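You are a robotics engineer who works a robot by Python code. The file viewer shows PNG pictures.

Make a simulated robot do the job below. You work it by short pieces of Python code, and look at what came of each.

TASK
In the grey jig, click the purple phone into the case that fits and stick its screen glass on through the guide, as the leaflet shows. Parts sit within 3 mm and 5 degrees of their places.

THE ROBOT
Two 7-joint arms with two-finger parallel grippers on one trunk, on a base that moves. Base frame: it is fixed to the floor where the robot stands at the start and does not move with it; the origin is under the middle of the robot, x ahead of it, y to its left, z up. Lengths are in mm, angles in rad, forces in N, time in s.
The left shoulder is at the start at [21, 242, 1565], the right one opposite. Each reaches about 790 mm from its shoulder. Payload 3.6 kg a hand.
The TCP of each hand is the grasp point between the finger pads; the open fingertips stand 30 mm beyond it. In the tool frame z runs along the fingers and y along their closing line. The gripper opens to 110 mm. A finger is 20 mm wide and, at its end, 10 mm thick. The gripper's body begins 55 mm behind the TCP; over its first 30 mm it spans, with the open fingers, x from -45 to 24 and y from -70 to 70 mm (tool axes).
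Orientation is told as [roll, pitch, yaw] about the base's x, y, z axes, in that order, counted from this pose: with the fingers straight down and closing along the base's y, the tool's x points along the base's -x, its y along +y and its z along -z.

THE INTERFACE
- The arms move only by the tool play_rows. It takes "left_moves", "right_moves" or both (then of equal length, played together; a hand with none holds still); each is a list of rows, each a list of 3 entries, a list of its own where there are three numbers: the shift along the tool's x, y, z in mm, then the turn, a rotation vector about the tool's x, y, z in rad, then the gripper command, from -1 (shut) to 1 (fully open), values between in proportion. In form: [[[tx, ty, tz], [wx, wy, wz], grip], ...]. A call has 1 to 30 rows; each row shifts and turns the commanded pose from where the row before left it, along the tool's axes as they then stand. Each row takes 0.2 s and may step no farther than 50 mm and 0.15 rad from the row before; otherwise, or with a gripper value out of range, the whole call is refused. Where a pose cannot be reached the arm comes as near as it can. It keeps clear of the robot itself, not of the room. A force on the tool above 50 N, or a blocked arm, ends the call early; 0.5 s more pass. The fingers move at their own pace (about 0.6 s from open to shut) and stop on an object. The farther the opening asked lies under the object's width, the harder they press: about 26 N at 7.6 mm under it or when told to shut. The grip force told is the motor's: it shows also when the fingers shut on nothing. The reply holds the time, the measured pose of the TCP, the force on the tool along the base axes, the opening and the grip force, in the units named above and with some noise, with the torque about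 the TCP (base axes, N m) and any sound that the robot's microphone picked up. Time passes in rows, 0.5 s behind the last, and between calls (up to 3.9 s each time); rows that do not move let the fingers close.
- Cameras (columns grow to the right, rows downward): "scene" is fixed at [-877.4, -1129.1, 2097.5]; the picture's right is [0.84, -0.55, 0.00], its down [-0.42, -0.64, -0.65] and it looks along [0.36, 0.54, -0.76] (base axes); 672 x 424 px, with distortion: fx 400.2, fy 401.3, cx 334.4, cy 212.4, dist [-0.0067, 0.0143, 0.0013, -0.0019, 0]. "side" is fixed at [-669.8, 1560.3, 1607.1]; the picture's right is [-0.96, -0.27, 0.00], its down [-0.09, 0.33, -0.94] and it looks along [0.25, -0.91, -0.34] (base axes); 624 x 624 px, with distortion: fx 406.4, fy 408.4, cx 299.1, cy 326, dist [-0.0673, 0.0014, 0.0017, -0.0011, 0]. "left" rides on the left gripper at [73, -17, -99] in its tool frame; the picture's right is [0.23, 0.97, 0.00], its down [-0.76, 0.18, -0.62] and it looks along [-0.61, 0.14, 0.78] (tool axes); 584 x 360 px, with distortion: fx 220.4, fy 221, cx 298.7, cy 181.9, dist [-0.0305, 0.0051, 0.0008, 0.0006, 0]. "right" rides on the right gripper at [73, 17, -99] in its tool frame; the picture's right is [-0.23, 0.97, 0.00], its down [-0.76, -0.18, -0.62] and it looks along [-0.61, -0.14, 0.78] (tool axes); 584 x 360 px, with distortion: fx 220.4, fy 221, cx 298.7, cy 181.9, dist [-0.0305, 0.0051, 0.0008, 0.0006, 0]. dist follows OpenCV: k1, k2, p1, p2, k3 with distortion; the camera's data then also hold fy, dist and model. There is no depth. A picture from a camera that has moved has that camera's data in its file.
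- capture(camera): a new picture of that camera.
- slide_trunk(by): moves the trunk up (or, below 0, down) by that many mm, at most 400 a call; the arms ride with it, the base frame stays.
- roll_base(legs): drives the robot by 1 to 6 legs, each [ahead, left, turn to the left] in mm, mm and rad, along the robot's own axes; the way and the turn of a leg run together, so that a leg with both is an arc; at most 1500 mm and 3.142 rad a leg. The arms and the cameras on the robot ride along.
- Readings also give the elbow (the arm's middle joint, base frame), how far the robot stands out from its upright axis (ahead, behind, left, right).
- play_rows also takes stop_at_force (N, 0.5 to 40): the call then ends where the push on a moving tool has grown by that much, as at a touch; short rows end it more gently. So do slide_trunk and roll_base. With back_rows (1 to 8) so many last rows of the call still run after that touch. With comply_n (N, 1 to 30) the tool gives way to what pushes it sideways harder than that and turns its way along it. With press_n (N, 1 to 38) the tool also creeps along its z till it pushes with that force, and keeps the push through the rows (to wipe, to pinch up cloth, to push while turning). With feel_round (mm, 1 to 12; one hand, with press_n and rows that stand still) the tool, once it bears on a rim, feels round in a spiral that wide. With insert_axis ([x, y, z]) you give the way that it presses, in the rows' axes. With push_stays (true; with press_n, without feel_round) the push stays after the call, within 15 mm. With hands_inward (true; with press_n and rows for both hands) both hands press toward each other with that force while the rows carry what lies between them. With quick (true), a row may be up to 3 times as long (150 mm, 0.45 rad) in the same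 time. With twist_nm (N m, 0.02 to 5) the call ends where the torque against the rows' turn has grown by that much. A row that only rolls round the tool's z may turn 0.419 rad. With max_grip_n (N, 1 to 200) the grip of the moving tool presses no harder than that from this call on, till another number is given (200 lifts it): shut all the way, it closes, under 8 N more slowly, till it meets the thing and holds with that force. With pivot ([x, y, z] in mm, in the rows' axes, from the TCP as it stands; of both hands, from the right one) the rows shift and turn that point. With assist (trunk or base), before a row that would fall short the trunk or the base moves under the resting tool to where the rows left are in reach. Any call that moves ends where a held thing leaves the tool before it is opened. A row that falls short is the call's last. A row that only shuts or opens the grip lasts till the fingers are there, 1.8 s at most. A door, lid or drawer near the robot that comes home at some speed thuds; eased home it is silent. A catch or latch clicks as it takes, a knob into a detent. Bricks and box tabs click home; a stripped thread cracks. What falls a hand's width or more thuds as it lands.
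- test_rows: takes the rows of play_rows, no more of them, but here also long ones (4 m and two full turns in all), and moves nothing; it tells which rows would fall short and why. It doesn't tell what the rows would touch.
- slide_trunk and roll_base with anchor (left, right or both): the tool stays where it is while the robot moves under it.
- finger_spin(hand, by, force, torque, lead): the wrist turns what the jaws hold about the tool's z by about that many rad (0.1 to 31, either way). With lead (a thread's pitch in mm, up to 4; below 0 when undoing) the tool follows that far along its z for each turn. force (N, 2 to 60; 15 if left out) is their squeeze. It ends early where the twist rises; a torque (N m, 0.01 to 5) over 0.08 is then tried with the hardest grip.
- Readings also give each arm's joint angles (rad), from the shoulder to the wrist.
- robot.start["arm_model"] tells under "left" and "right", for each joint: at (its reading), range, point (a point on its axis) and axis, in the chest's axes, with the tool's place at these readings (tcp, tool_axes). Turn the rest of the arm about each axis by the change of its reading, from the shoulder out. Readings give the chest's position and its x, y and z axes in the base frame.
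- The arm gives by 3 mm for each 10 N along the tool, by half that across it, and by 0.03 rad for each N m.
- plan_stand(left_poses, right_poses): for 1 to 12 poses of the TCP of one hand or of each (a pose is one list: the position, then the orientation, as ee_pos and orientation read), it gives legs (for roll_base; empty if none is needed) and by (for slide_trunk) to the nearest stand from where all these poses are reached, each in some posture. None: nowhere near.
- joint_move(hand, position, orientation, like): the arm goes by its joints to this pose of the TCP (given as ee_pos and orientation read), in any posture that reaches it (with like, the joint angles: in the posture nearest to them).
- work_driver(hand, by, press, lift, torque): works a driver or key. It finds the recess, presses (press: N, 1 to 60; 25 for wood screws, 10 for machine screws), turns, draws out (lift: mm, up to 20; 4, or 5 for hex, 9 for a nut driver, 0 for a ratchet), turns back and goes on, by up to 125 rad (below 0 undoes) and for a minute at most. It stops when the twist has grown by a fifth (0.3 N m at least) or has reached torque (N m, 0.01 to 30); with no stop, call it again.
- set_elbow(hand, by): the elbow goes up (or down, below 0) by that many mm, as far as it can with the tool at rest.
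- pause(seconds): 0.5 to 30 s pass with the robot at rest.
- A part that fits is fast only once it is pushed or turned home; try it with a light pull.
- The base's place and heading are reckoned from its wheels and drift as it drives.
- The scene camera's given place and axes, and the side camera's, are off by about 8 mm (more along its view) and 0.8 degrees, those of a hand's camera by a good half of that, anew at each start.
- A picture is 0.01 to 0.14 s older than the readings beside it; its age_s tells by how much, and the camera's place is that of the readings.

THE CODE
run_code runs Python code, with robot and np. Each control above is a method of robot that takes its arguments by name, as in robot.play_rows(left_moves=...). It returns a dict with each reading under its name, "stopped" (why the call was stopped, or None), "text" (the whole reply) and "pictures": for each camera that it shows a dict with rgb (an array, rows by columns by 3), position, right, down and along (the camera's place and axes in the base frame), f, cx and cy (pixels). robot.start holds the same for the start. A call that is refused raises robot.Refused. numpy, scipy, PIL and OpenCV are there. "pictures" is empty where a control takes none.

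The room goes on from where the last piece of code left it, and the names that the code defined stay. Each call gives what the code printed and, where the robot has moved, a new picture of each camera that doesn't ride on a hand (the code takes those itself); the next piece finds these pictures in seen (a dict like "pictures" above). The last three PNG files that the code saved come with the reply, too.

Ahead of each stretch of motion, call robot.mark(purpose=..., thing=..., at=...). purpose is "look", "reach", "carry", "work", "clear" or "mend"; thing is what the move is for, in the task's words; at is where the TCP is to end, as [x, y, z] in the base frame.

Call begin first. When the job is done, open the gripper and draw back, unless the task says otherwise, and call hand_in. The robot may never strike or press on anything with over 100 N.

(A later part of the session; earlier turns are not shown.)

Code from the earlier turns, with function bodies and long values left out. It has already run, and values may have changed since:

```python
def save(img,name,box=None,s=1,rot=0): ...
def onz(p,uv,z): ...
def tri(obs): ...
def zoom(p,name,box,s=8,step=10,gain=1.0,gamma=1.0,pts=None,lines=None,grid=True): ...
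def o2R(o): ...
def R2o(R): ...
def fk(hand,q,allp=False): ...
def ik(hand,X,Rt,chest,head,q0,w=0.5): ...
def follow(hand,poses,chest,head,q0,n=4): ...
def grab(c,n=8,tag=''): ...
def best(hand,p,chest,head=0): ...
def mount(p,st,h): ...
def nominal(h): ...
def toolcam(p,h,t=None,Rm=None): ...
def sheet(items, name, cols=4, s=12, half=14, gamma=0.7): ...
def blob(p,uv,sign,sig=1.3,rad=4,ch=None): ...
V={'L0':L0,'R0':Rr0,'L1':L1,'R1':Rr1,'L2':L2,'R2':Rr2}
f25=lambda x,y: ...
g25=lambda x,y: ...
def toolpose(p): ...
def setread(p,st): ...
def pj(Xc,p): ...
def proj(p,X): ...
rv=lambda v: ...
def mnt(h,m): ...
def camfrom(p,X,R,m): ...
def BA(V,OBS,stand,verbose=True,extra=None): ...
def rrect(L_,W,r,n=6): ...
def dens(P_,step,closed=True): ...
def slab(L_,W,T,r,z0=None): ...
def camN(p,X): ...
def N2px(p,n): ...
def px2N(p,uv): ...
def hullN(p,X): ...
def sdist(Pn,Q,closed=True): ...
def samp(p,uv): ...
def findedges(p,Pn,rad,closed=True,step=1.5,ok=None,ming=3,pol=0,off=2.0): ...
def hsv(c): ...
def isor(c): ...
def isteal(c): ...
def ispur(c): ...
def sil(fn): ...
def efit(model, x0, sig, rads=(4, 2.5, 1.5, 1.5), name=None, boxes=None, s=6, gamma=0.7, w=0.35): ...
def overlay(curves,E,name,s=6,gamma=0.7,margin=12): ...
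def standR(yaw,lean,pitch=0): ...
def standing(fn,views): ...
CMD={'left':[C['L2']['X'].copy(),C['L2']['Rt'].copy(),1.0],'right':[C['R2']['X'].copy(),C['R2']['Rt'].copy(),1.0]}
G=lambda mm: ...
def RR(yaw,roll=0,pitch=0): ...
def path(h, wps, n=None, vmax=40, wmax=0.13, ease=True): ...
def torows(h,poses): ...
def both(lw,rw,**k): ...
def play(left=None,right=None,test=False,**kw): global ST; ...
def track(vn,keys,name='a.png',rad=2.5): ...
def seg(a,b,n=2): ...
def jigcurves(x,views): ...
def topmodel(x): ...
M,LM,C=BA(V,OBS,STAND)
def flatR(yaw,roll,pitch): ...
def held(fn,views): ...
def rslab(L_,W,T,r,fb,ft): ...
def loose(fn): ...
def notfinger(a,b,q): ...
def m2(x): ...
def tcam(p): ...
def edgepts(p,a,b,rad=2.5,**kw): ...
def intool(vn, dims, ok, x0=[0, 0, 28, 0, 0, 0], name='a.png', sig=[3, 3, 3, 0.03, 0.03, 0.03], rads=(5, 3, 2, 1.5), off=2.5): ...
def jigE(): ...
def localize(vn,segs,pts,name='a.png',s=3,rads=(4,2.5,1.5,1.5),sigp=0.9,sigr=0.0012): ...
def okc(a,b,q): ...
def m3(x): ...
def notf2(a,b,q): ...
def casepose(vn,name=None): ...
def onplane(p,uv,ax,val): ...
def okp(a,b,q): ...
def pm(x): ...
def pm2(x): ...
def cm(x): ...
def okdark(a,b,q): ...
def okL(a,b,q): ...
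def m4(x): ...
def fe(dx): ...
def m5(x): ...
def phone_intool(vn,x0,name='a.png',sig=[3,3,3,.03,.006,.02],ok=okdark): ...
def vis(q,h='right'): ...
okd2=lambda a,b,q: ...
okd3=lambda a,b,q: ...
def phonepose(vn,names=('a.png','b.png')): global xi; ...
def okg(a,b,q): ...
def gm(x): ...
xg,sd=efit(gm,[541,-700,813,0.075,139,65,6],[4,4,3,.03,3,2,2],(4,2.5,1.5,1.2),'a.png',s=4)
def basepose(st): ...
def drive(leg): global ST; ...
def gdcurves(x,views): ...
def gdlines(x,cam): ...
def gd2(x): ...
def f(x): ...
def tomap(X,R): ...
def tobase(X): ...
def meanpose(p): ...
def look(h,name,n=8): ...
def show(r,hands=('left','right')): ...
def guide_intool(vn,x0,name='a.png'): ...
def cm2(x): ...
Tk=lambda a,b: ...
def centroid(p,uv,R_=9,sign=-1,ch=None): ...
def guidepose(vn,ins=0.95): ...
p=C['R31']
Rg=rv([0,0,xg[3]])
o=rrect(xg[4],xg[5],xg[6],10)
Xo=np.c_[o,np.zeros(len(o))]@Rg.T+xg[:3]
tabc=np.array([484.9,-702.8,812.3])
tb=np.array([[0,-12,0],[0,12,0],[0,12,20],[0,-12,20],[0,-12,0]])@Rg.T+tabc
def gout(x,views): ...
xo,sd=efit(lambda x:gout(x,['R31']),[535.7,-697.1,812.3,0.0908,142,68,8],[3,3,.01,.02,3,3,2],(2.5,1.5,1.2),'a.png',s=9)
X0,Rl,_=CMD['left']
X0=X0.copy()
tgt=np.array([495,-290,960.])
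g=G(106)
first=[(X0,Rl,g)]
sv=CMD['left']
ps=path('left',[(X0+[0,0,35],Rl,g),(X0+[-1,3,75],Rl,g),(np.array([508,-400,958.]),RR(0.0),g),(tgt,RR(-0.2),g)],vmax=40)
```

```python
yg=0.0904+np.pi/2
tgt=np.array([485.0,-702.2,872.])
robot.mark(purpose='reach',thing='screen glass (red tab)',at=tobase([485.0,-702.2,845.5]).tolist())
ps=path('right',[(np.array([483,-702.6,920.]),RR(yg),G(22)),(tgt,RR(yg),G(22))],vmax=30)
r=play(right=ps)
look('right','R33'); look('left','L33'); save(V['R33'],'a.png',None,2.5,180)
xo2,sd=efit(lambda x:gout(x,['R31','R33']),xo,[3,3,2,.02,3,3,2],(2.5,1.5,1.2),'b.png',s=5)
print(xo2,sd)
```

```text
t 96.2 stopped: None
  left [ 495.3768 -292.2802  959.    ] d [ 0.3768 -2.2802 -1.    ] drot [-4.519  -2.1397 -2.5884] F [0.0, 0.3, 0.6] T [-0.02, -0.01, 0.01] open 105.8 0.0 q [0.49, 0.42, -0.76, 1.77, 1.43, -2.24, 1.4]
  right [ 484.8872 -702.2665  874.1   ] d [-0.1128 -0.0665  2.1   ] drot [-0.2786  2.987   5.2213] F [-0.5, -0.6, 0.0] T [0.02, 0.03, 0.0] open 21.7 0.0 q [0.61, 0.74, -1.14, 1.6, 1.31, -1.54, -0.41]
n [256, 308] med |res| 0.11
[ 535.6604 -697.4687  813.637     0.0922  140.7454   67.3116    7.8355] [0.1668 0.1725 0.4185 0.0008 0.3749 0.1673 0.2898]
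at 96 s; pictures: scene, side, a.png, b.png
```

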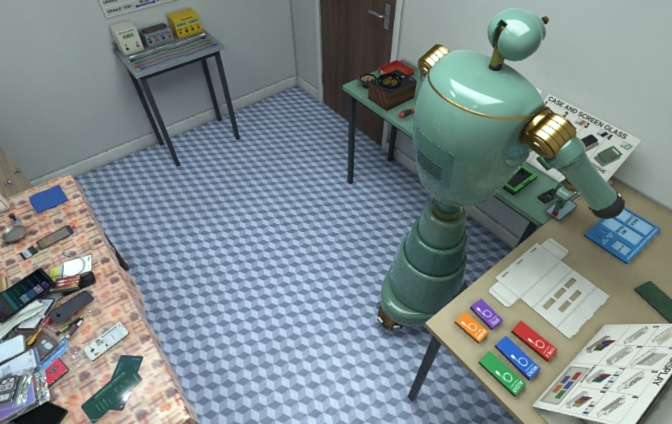

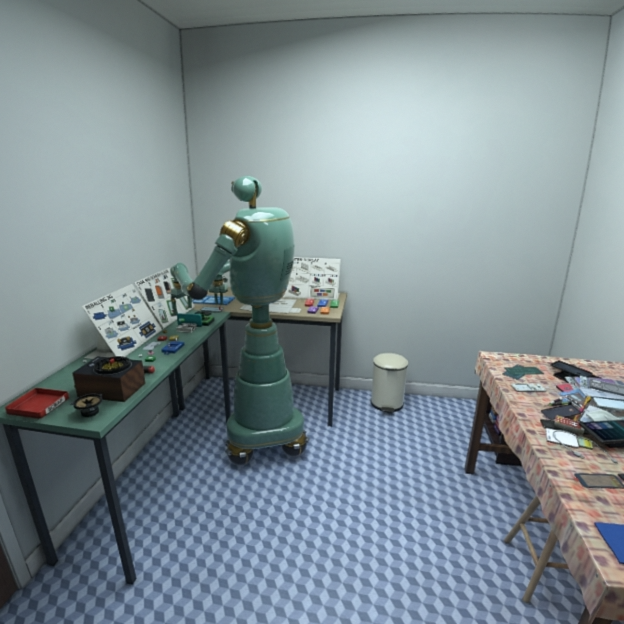

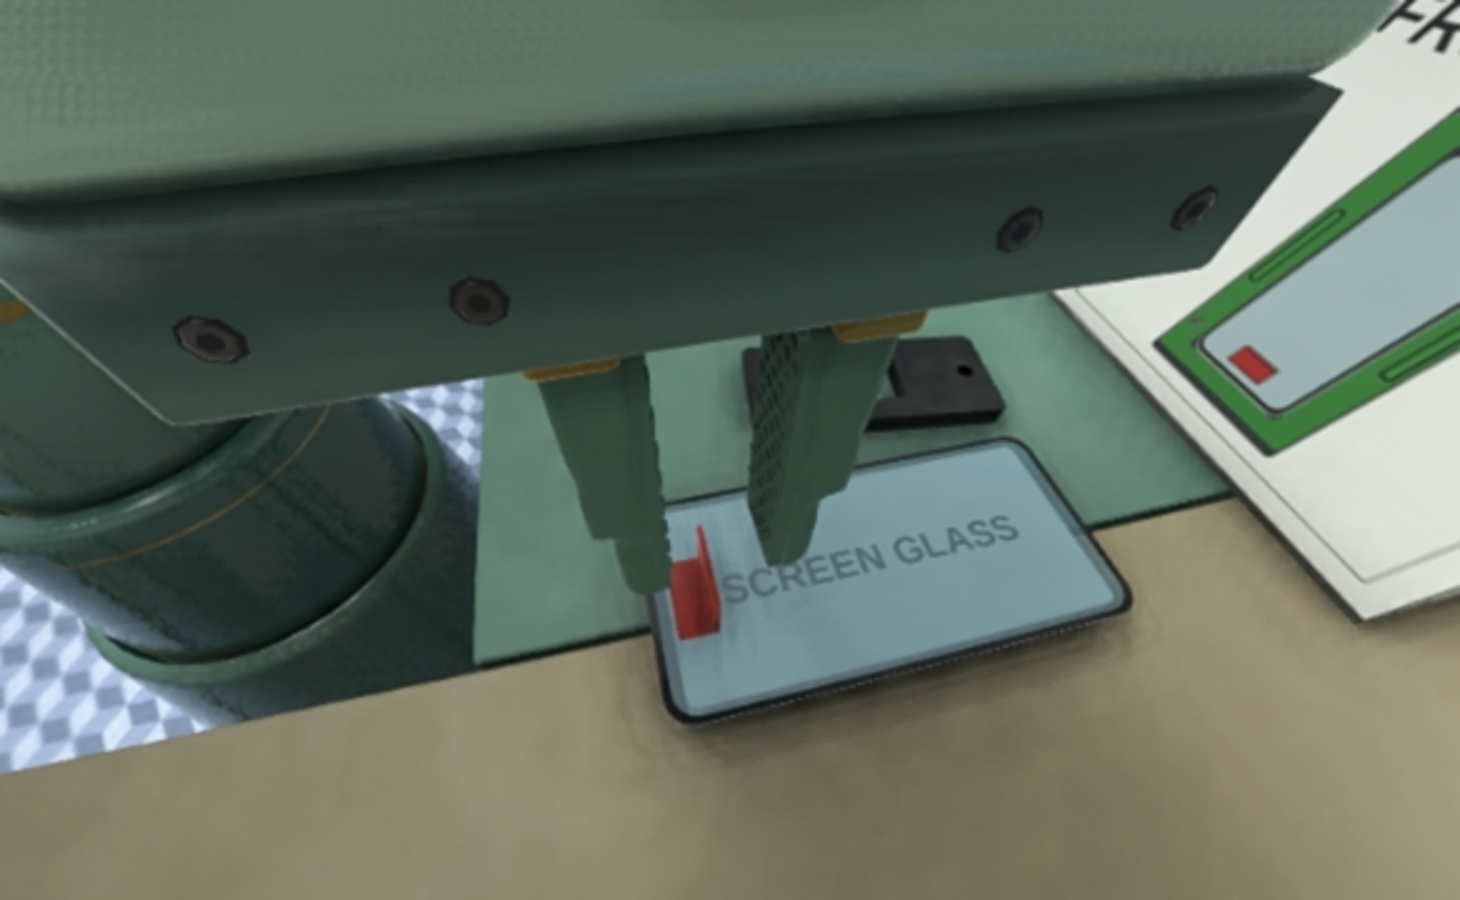

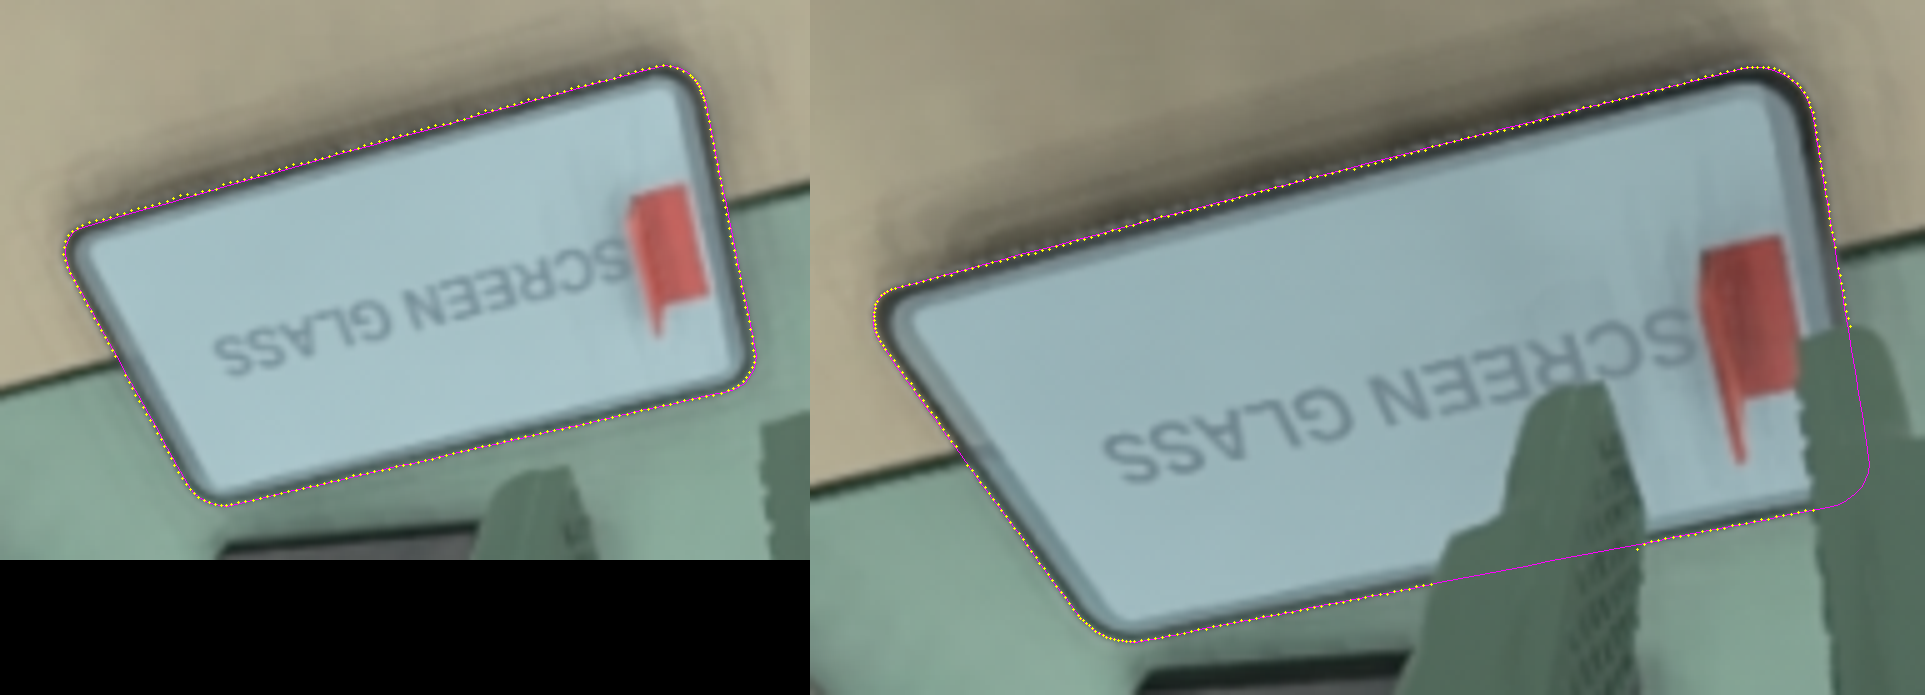

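```python
p=C['R33']; Rg=rv([0,0,xo2[3]])
def tabl(d,dy=0,h=20,z0=813.2,w=12):
    return np.array([[-d,dy-w,0],[-d,dy+w,0],[-d,dy+w,h],[-d,dy-w,h],[-d,dy-w,0]])@Rg.T+[xo2[0],xo2[1],z0]
Xg=np.array([xo2[0],xo2[1],813.2])
foot=np.array([[-50.8,-12,.3],[-50.8,12,.3],[-63,12,.3],[-63,-12,.3],[-50.8,-12,.3]])@Rg.T+Xg
Rt=p['Rt']; 
tips=[proj(p,np.array([[10,s*10.85,29.6],[-10,s*10.85,29.6],[-10,s*10.85,0]])@Rt.T+p['X']) for s in(-1,1)]
zoom(p,'a.png',(260,90,340,170),14,lines=[proj(p,tabl(50.8)),proj(p,foot)]+tips,grid=True)
print(p['X'],R2o(p['Rt']), Rg@[-50.8,0,0]+Xg)
```

```text
[ 484.4427 -702.4563  873.9646] [ 0.0031 -0.0006  1.6661] [ 485.0764 -702.1478  813.2   ]
at 96 s; pictures: a.png
```

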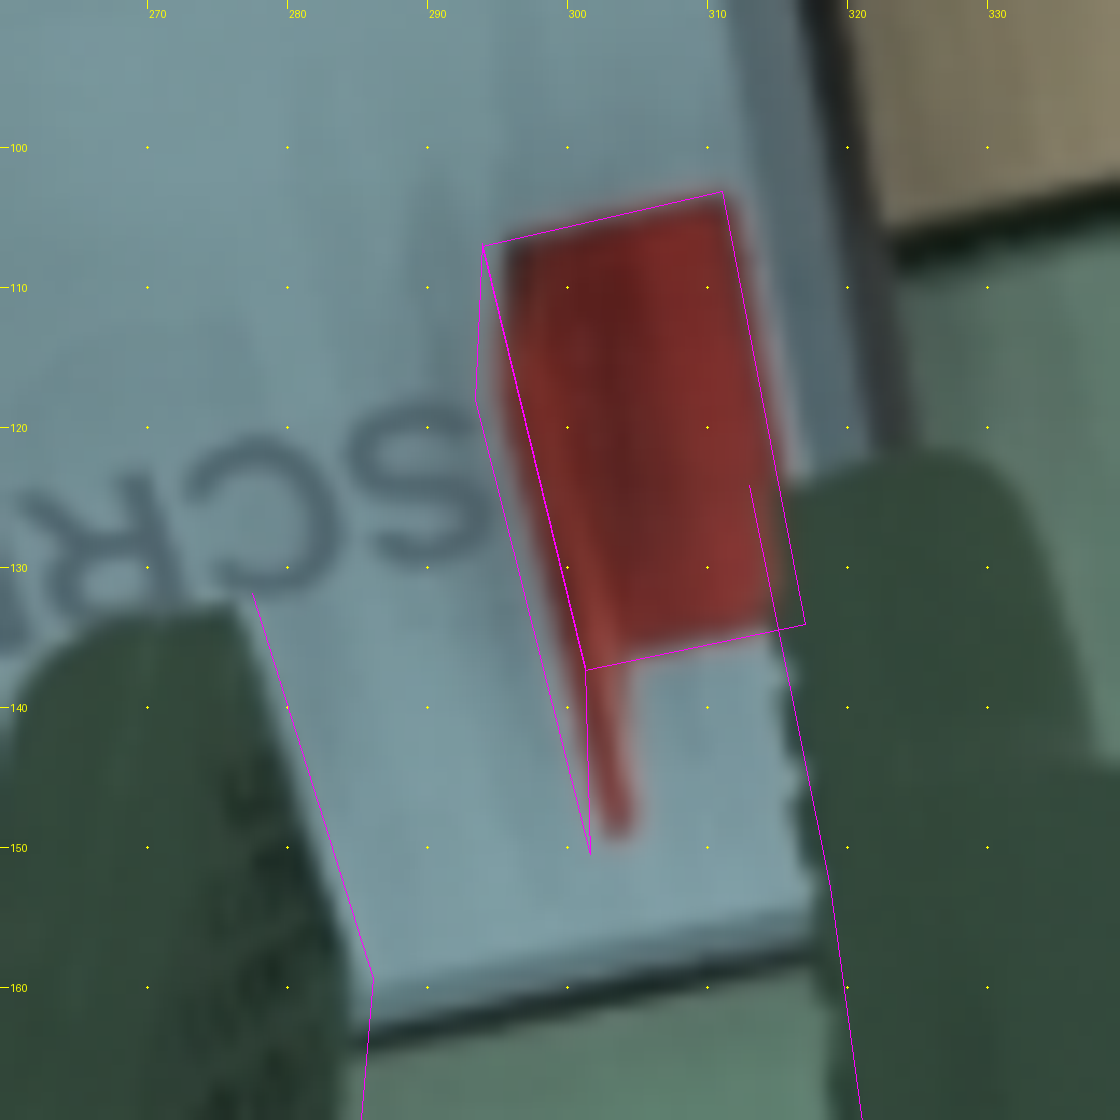

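```python
yg=1.6605
Xp=np.array([483.9,-702.2,845.3])
robot.mark(purpose='reach',thing='screen glass (red tab)',at=tobase(Xp).tolist())
ps=[(np.array([484.0,-702.2,z]),RR(yg),G(g)) for z,g in((866,21),(859,19),(852,17))]+[(Xp,RR(yg),G(16))]
r=play(right=ps,stop_at_force=4)
look('right','R34'); p=C['R34']; Rt=p['Rt']
zoom(p,'a.png',(250,90,350,190),11,lines=[proj(p,tabl(52.4))],grid=False)
print(p['X'],R2o(p['Rt']))
xo3,sd=efit(lambda x:gout(x,['R34']),xo2,[3,3,.02,.02,.01,.01,.01],(2.5,1.5,1.2),'b.png',s=5); print(xo3)
```

```text
t 97.8 stopped: None
  left [ 495.2752 -292.3786  959.    ] d [ 0.2752 -2.3786 -1.    ] drot [-4.519  -2.1397 -2.5884] F [-0.6, -0.3, -0.2] T [-0.01, 0.01, 0.02] open 105.8 0.0 q [0.49, 0.42, -0.76, 1.77, 1.43, -2.24, 1.4]
  right [ 484.6059 -701.062   847.4   ] d [0.7059 1.138  2.1   ] drot [-0.3701  3.9828  5.9176] F [0.0, 0.2, 0.2] T [0.03, 0.0, 0.01] open 15.8 0.0 q [0.58, 0.7, -1.15, 1.51, 1.26, -1.47, -0.47]
[ 484.2989 -701.6475  846.7937] [0.004  0.0003 1.6657]
n [337] med |res| 0.10
[ 536.464  -697.6958  813.6507    0.0893  140.7473   67.3118    7.8349]
at 98 s; pictures: scene, side, a.png, b.png
```

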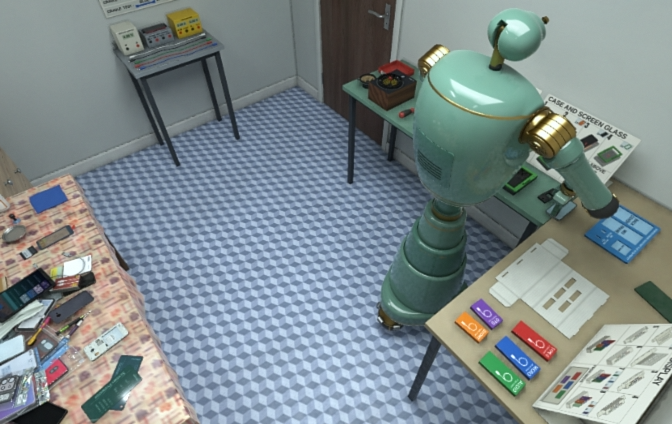

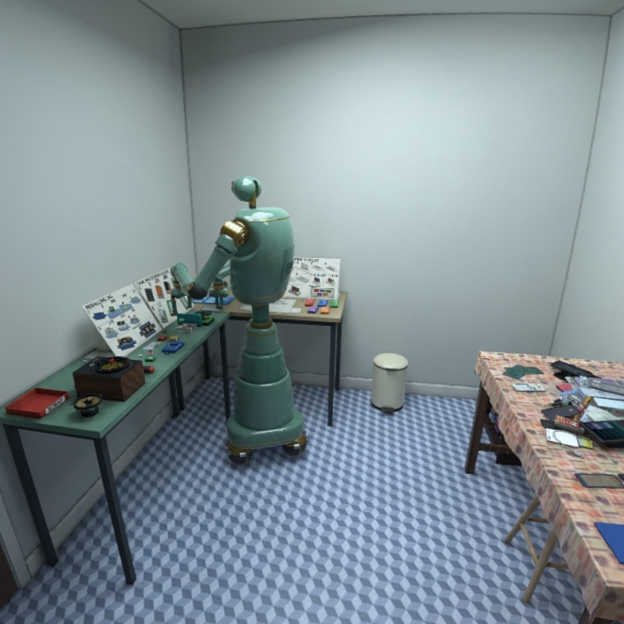

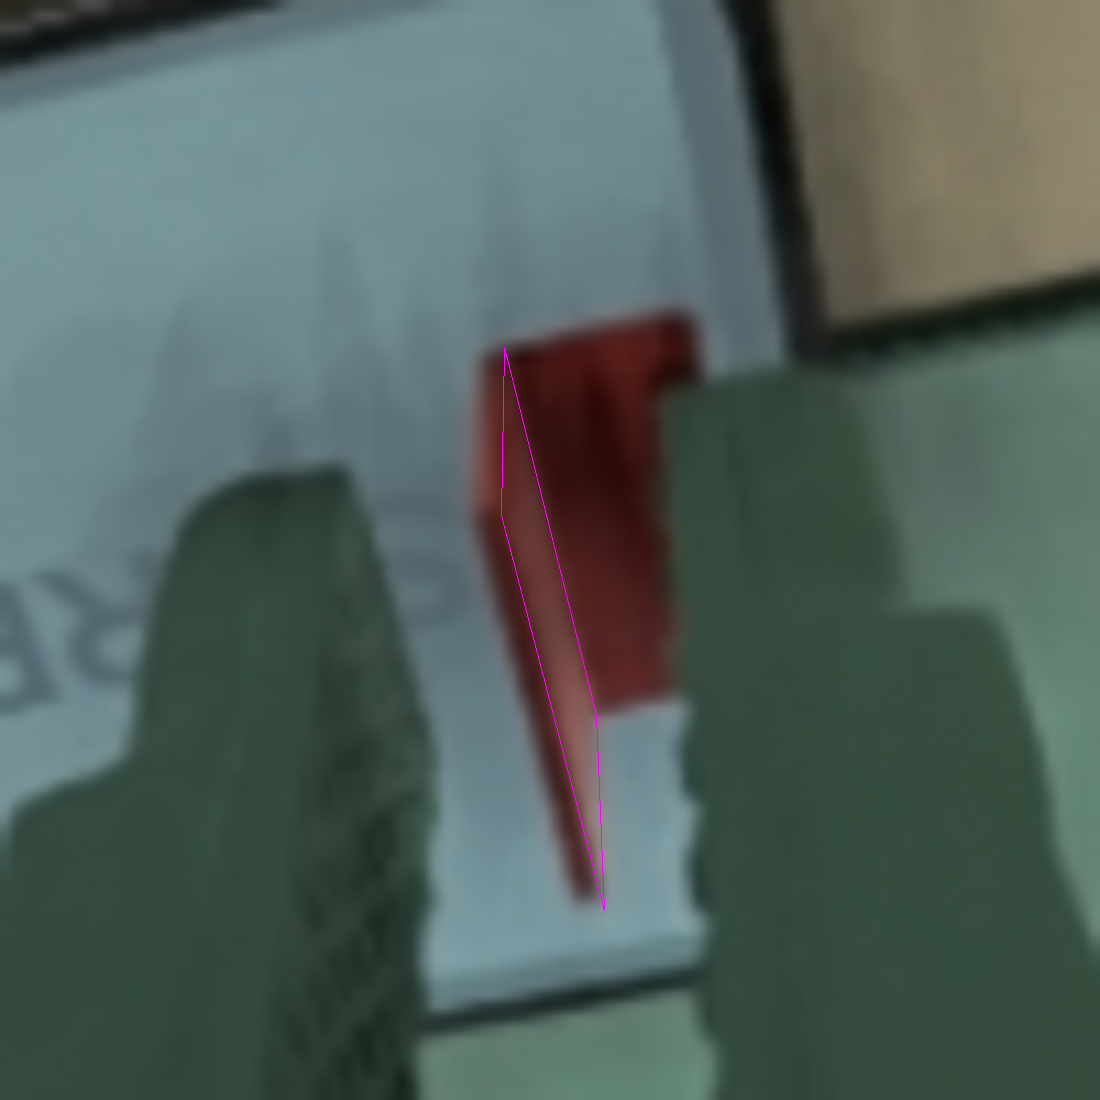

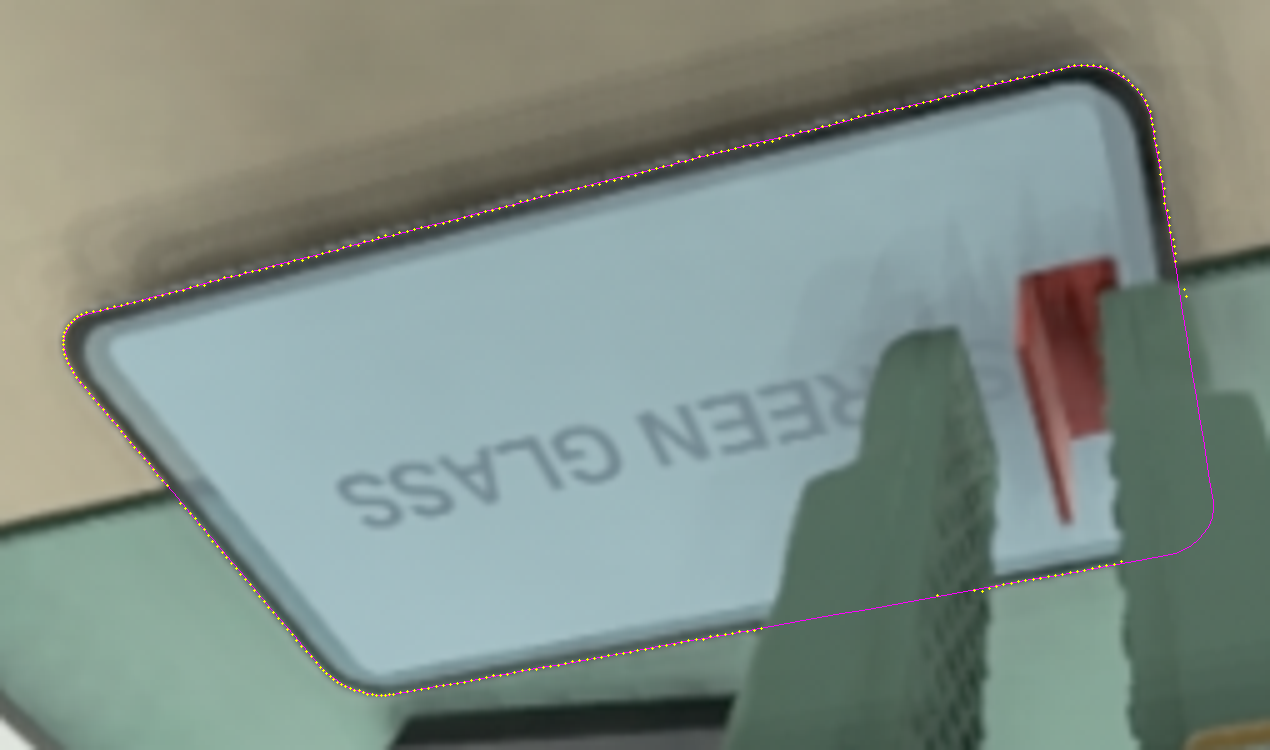

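```python
X,R_,_=CMD['right']
r=play(right=[(X,R_,G(7)),(X,R_,-1.0),(X,R_,-1.0)])
look('right','R35'); p=C['R35']; save(V['R35'],'a.png',None,2.5,180)
xo4,sd=efit(lambda x:gout(x,['R35']),xo3,[3,3,.02,.02,.01,.01,.01],(2.5,1.5,1.2),'b.png',s=5); print(xo4, p['X'],R2o(p['Rt']))
```

```text
t 98.8 stopped: None
  left [ 495.2784 -292.1786  959.    ] d [ 0.2784 -2.1786 -1.    ] drot [-4.519  -2.1397 -2.5884] F [0.6, -0.2, 0.4] T [-0.01, 0.0, 0.0] open 105.8 0.0 q [0.49, 0.42, -0.76, 1.77, 1.43, -2.24, 1.4]
  right [ 484.8059 -701.0651  847.6   ] d [0.9059 1.1349 2.3   ] drot [-2.0831  0.8127  3.9166] F [-1.0, -0.5, -0.6] T [-0.01, 0.02, 0.0] open 0.4 26.4 q [0.58, 0.7, -1.15, 1.51, 1.25, -1.46, -0.47]
  >> left_mean force: [0.08, -0.08, 0.05]
  >> right_mean force: [-0.41, -0.12, -0.04]
n [367] med |res| 0.10
[ 536.7035 -697.5791  814.2743    0.0924  140.7496   67.3121    7.8344] [ 484.5096 -701.7834  847.2336] [0.0012 0.0017 1.6644]
at 99 s; pictures: scene, side, a.png, b.png
```

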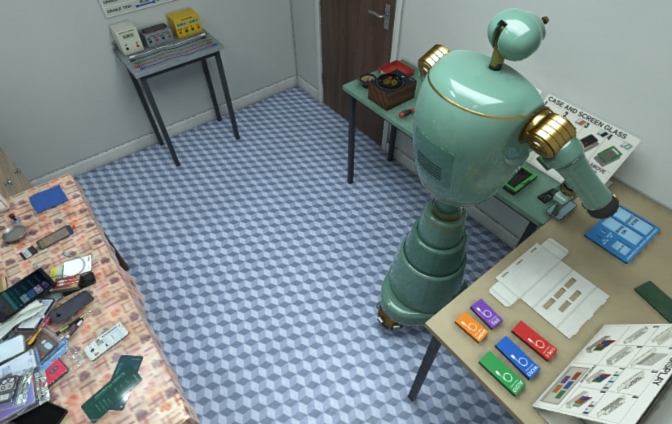

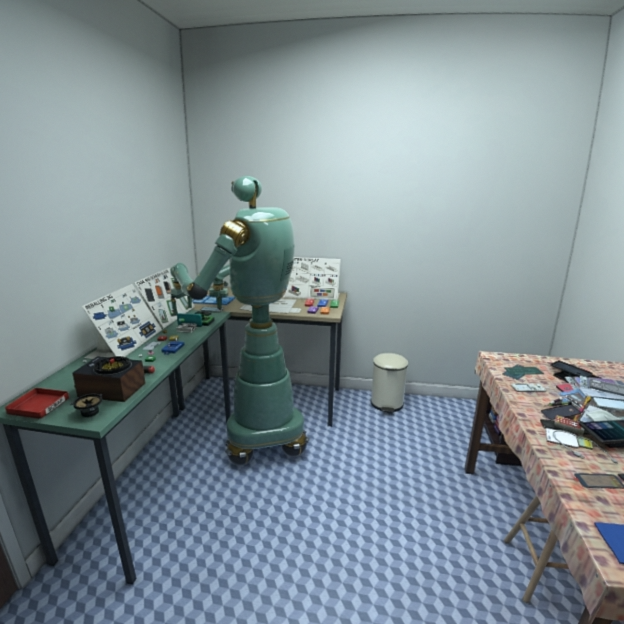

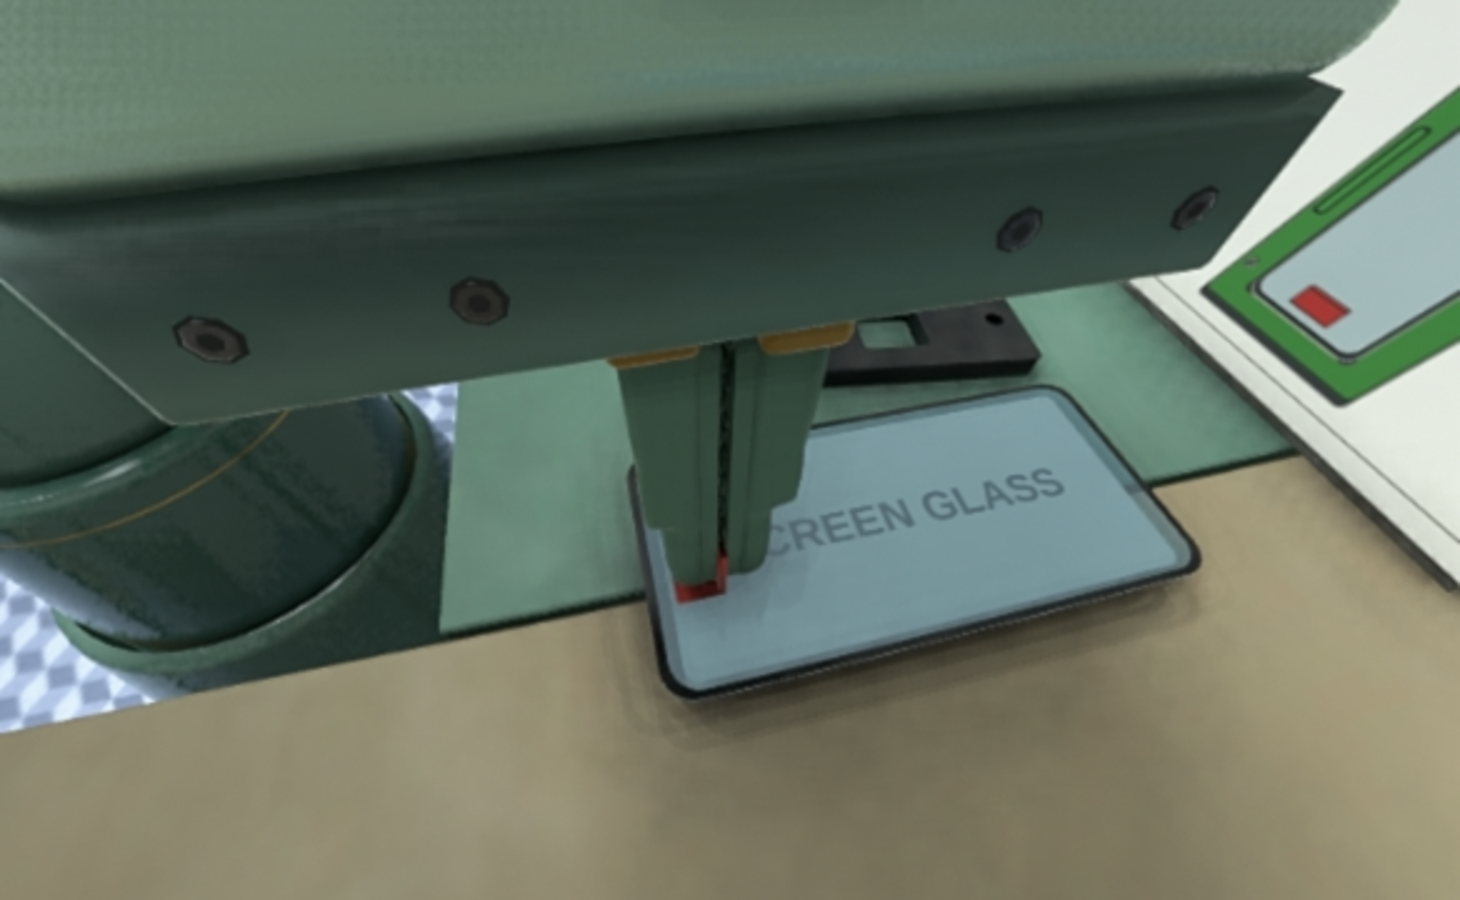

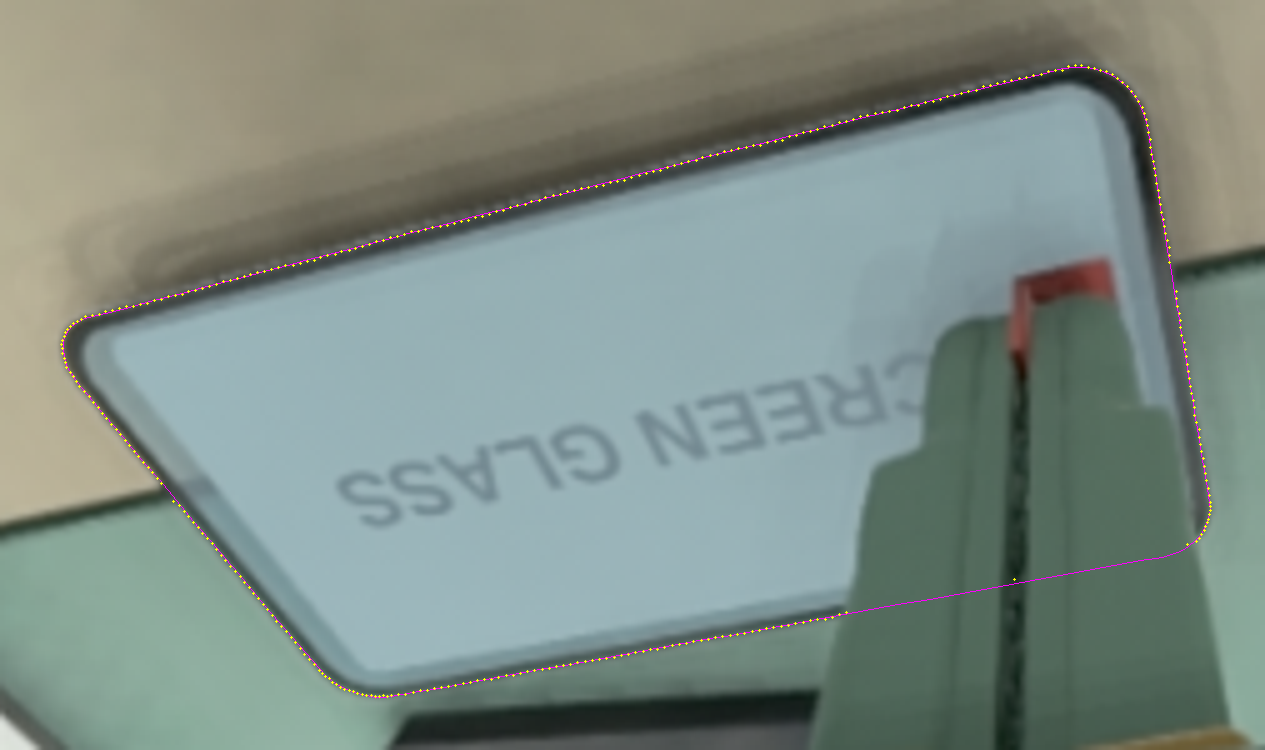

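```python
X,R_,_=CMD['right']; X=X.copy()
robot.mark(purpose='carry',thing='screen glass',at=tobase([465.2,-475.4,853.]).tolist())
ps=[(X+[0,0,z],R_,-1.0) for z in (4,14,28,40)]
r=play(right=ps)
look('right','R36'); save(V['R36'],'a.png',None,2.5,180)
Lg,Wg,rg=140.75,67.3,7.8
def glass_intool(vn,x0,name='b.png',sig=[3,3,3,.02,.02,.02]):
    cam=camfrom(V[vn],np.zeros(3),RR(np.pi/2),M['right'])
    def okq(a,b,q):
        fing=(q[:,0]>250)&(q[:,0]<345)&(q[:,1]>150)
        return ~fing
    def m(x):
        o=rrect(Lg,Wg,rg,10); X=np.c_[o,np.zeros(len(o))]@flatR(*x[3:6]).T+x[:3]
        return [(cam,hullN(cam,X),True,dict(pol=1,ming=4,ok=okq))]
    x,sd=efit(m,x0,sig,(2.5,1.5,1.2),name,s=5); print(vn,'glass in tool',np.round(x*[1,1,1,1000,1000,1000],2).tolist(),np.round(sd*[1,1,1,1000,1000,1000],2).tolist()); return x
x35=glass_intool('R35',[52.3,-.6,-33.3,0,0,0]); x34=glass_intool('R34',[52.3,-.6,-33.3,0,0,0]);x36=glass_intool('R36',x35)
```

```text
t 100.2 stopped: None
  left [ 495.2752 -292.3786  958.9   ] d [ 0.2752 -2.3786 -1.1   ] drot [-4.519  -2.1397 -2.5884] F [0.4, -0.1, -0.2] T [-0.01, -0.02, -0.03] open 105.8 0.1 q [0.49, 0.42, -0.76, 1.77, 1.43, -2.24, 1.4]
  right [ 483.4092 -700.8433  885.7   ] d [-0.4908  1.3567  0.4   ] drot [-3.0789  0.7212  3.9161] F [0.0, 0.1, -1.1] T [-0.02, 0.0, 0.01] open 0.4 25.4 q [0.61, 0.76, -1.14, 1.65, 1.33, -1.58, -0.37]
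n [336] med |res| 0.10
R35 glass in tool [52.35, -0.67, -32.77, -1.48, 1.23, -1.59] [0.06, 0.08, 0.27, 1.32, 2.48, 4.15]
n [316] med |res| 0.10
R34 glass in tool [52.36, -1.03, -32.83, -5.88, 0.33, -4.95] [0.07, 0.09, 0.31, 1.39, 2.49, 4.63]
n [318] med |res| 0.09
R36 glass in tool [52.36, -0.88, -32.57, 0.16, 4.99, 1.6] [0.06, 0.09, 0.31, 1.35, 2.56, 4.59]
at 100 s; pictures: scene, side, a.png, b.png
```

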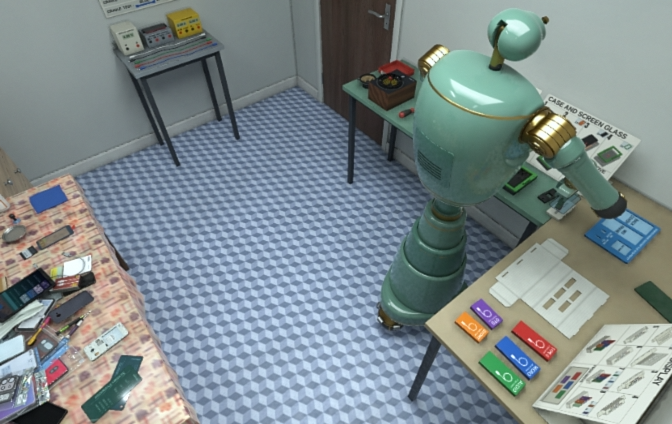

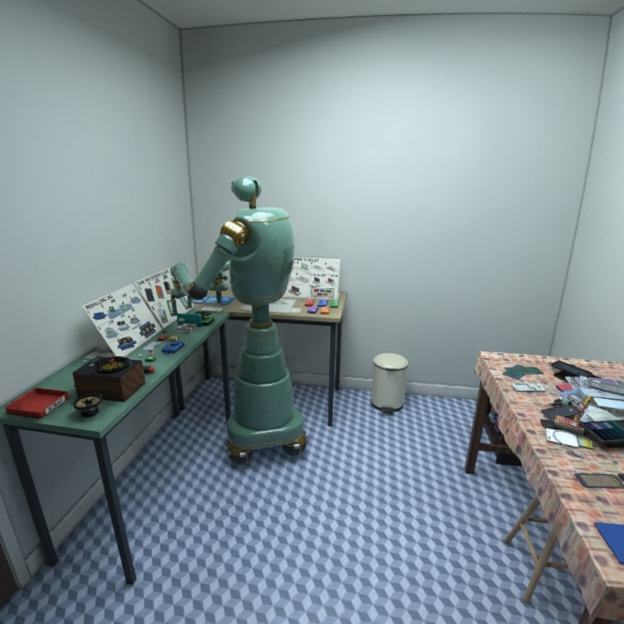

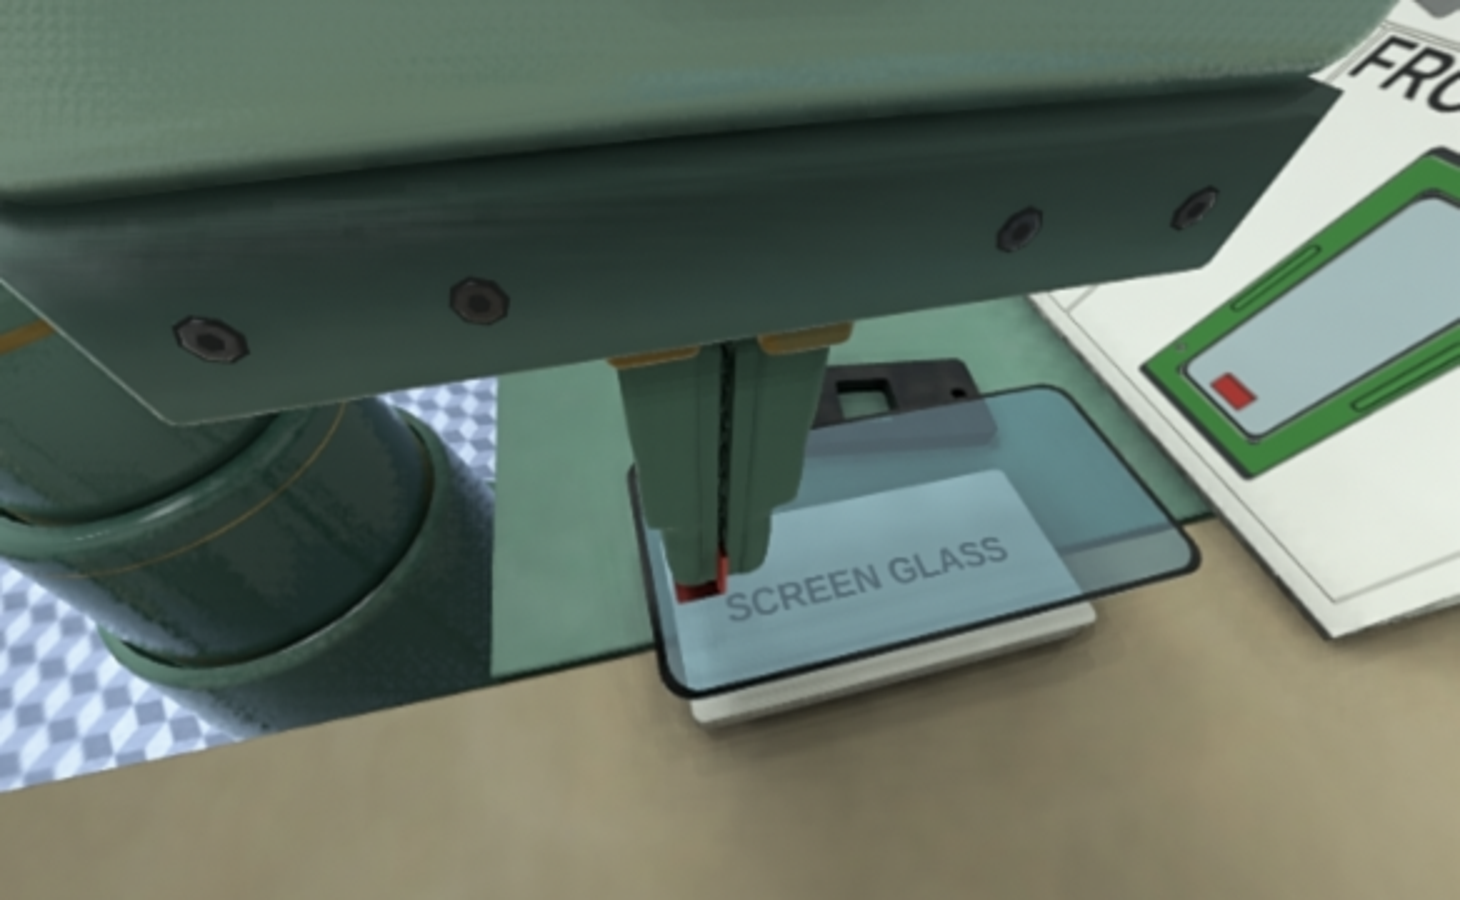

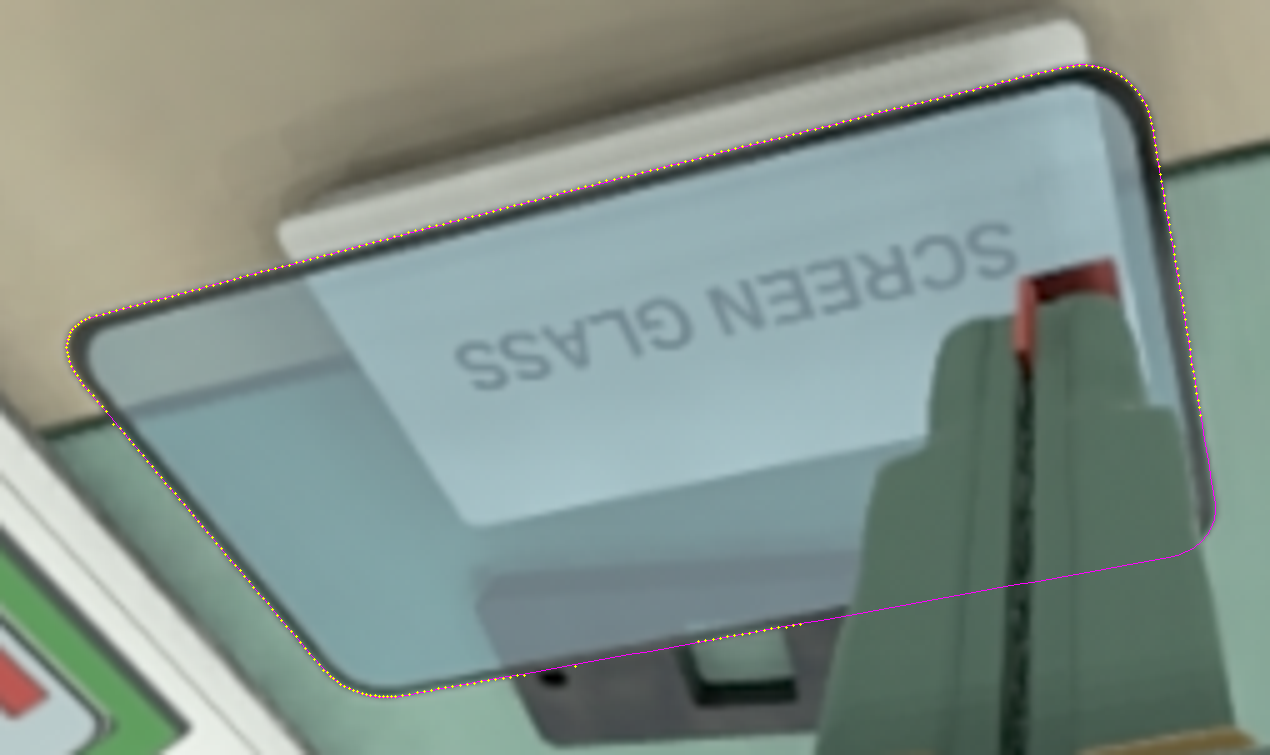

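```python
yg=1.659
ps=path('right',[(np.array([478,-640,890.]),RR(yg),-1.0),(np.array([467,-500,888.]),RR(yg),-1.0),(np.array([465.2,-477,878.]),RR(yg),-1.0),(np.array([465.0,-475.4,866.5]),RR(yg),-1.0)],vmax=30)
for p_ in ps: print(p_[0].round(1))
t=play(right=ps,test=True)
```

```text
[ 482.4 -687.3  886.9]
[ 479.6 -657.6  889.5]
[ 476.9 -627.7  890. ]
[ 474.5 -597.4  889.9]
[ 472.1 -567.1  889.6]
[ 469.8 -537.   889.1]
[ 467.6 -507.8  888.3]
[ 465.3 -478.3  880. ]
[ 465.  -475.4  866.5]
every row is in reach
at 100 s; pictures: scene, side
```

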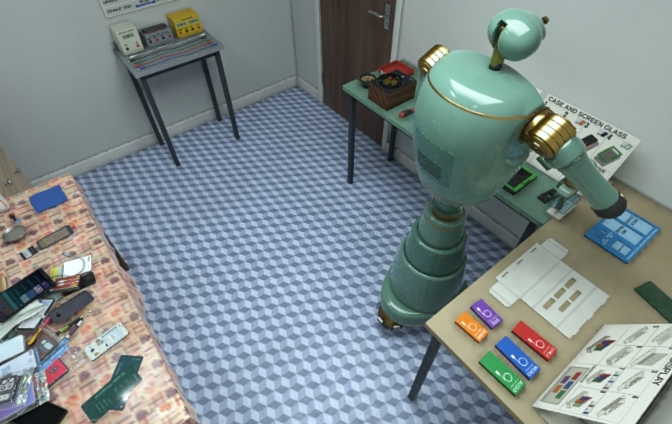

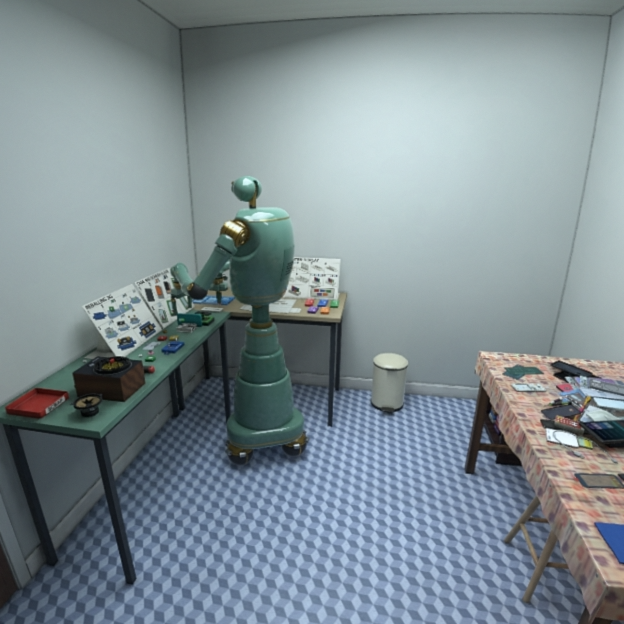

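```python
ps=ps[:-2]+[(np.array([466,-486,885.]),RR(yg),-1.0),(np.array([465.2,-476.5,876.]),RR(yg),-1.0),(np.array([465.0,-475.4,866.5]),RR(yg),-1.0)]
r=play(right=ps)
look('right','R37'); look('left','L37'); save(V['R37'],'a.png',None,2.5,180); save(V['L37'],'c.png',None,2.5,180)
x37=glass_intool('R37',x36)
```

```text
t 102.5 stopped: None
  left [ 495.2768 -292.2786  958.9   ] d [ 0.2768 -2.2786 -1.1   ] drot [-4.519  -2.1397 -2.5884] F [0.9, 0.5, 0.0] T [-0.02, 0.02, 0.0] open 105.8 0.0 q [0.49, 0.42, -0.76, 1.77, 1.43, -2.24, 1.4]
  right [ 465.3208 -475.3341  867.8   ] d [0.3208 0.0659 1.3   ] drot [-7.3376  3.3406  7.4036] F [0.5, 0.4, 0.2] T [-0.03, 0.03, 0.01] open 0.4 25.7 q [0.67, 0.19, -1.3, 1.39, 1.2, -1.74, 0.0]
n [311] med |res| 0.11
R37 glass in tool [51.4, -0.65, -32.75, -4.28, -7.76, -13.8] [0.07, 0.12, 0.46, 1.88, 2.69, 7.39]
at 103 s; pictures: scene, side, a.png, c.png, b.png
```

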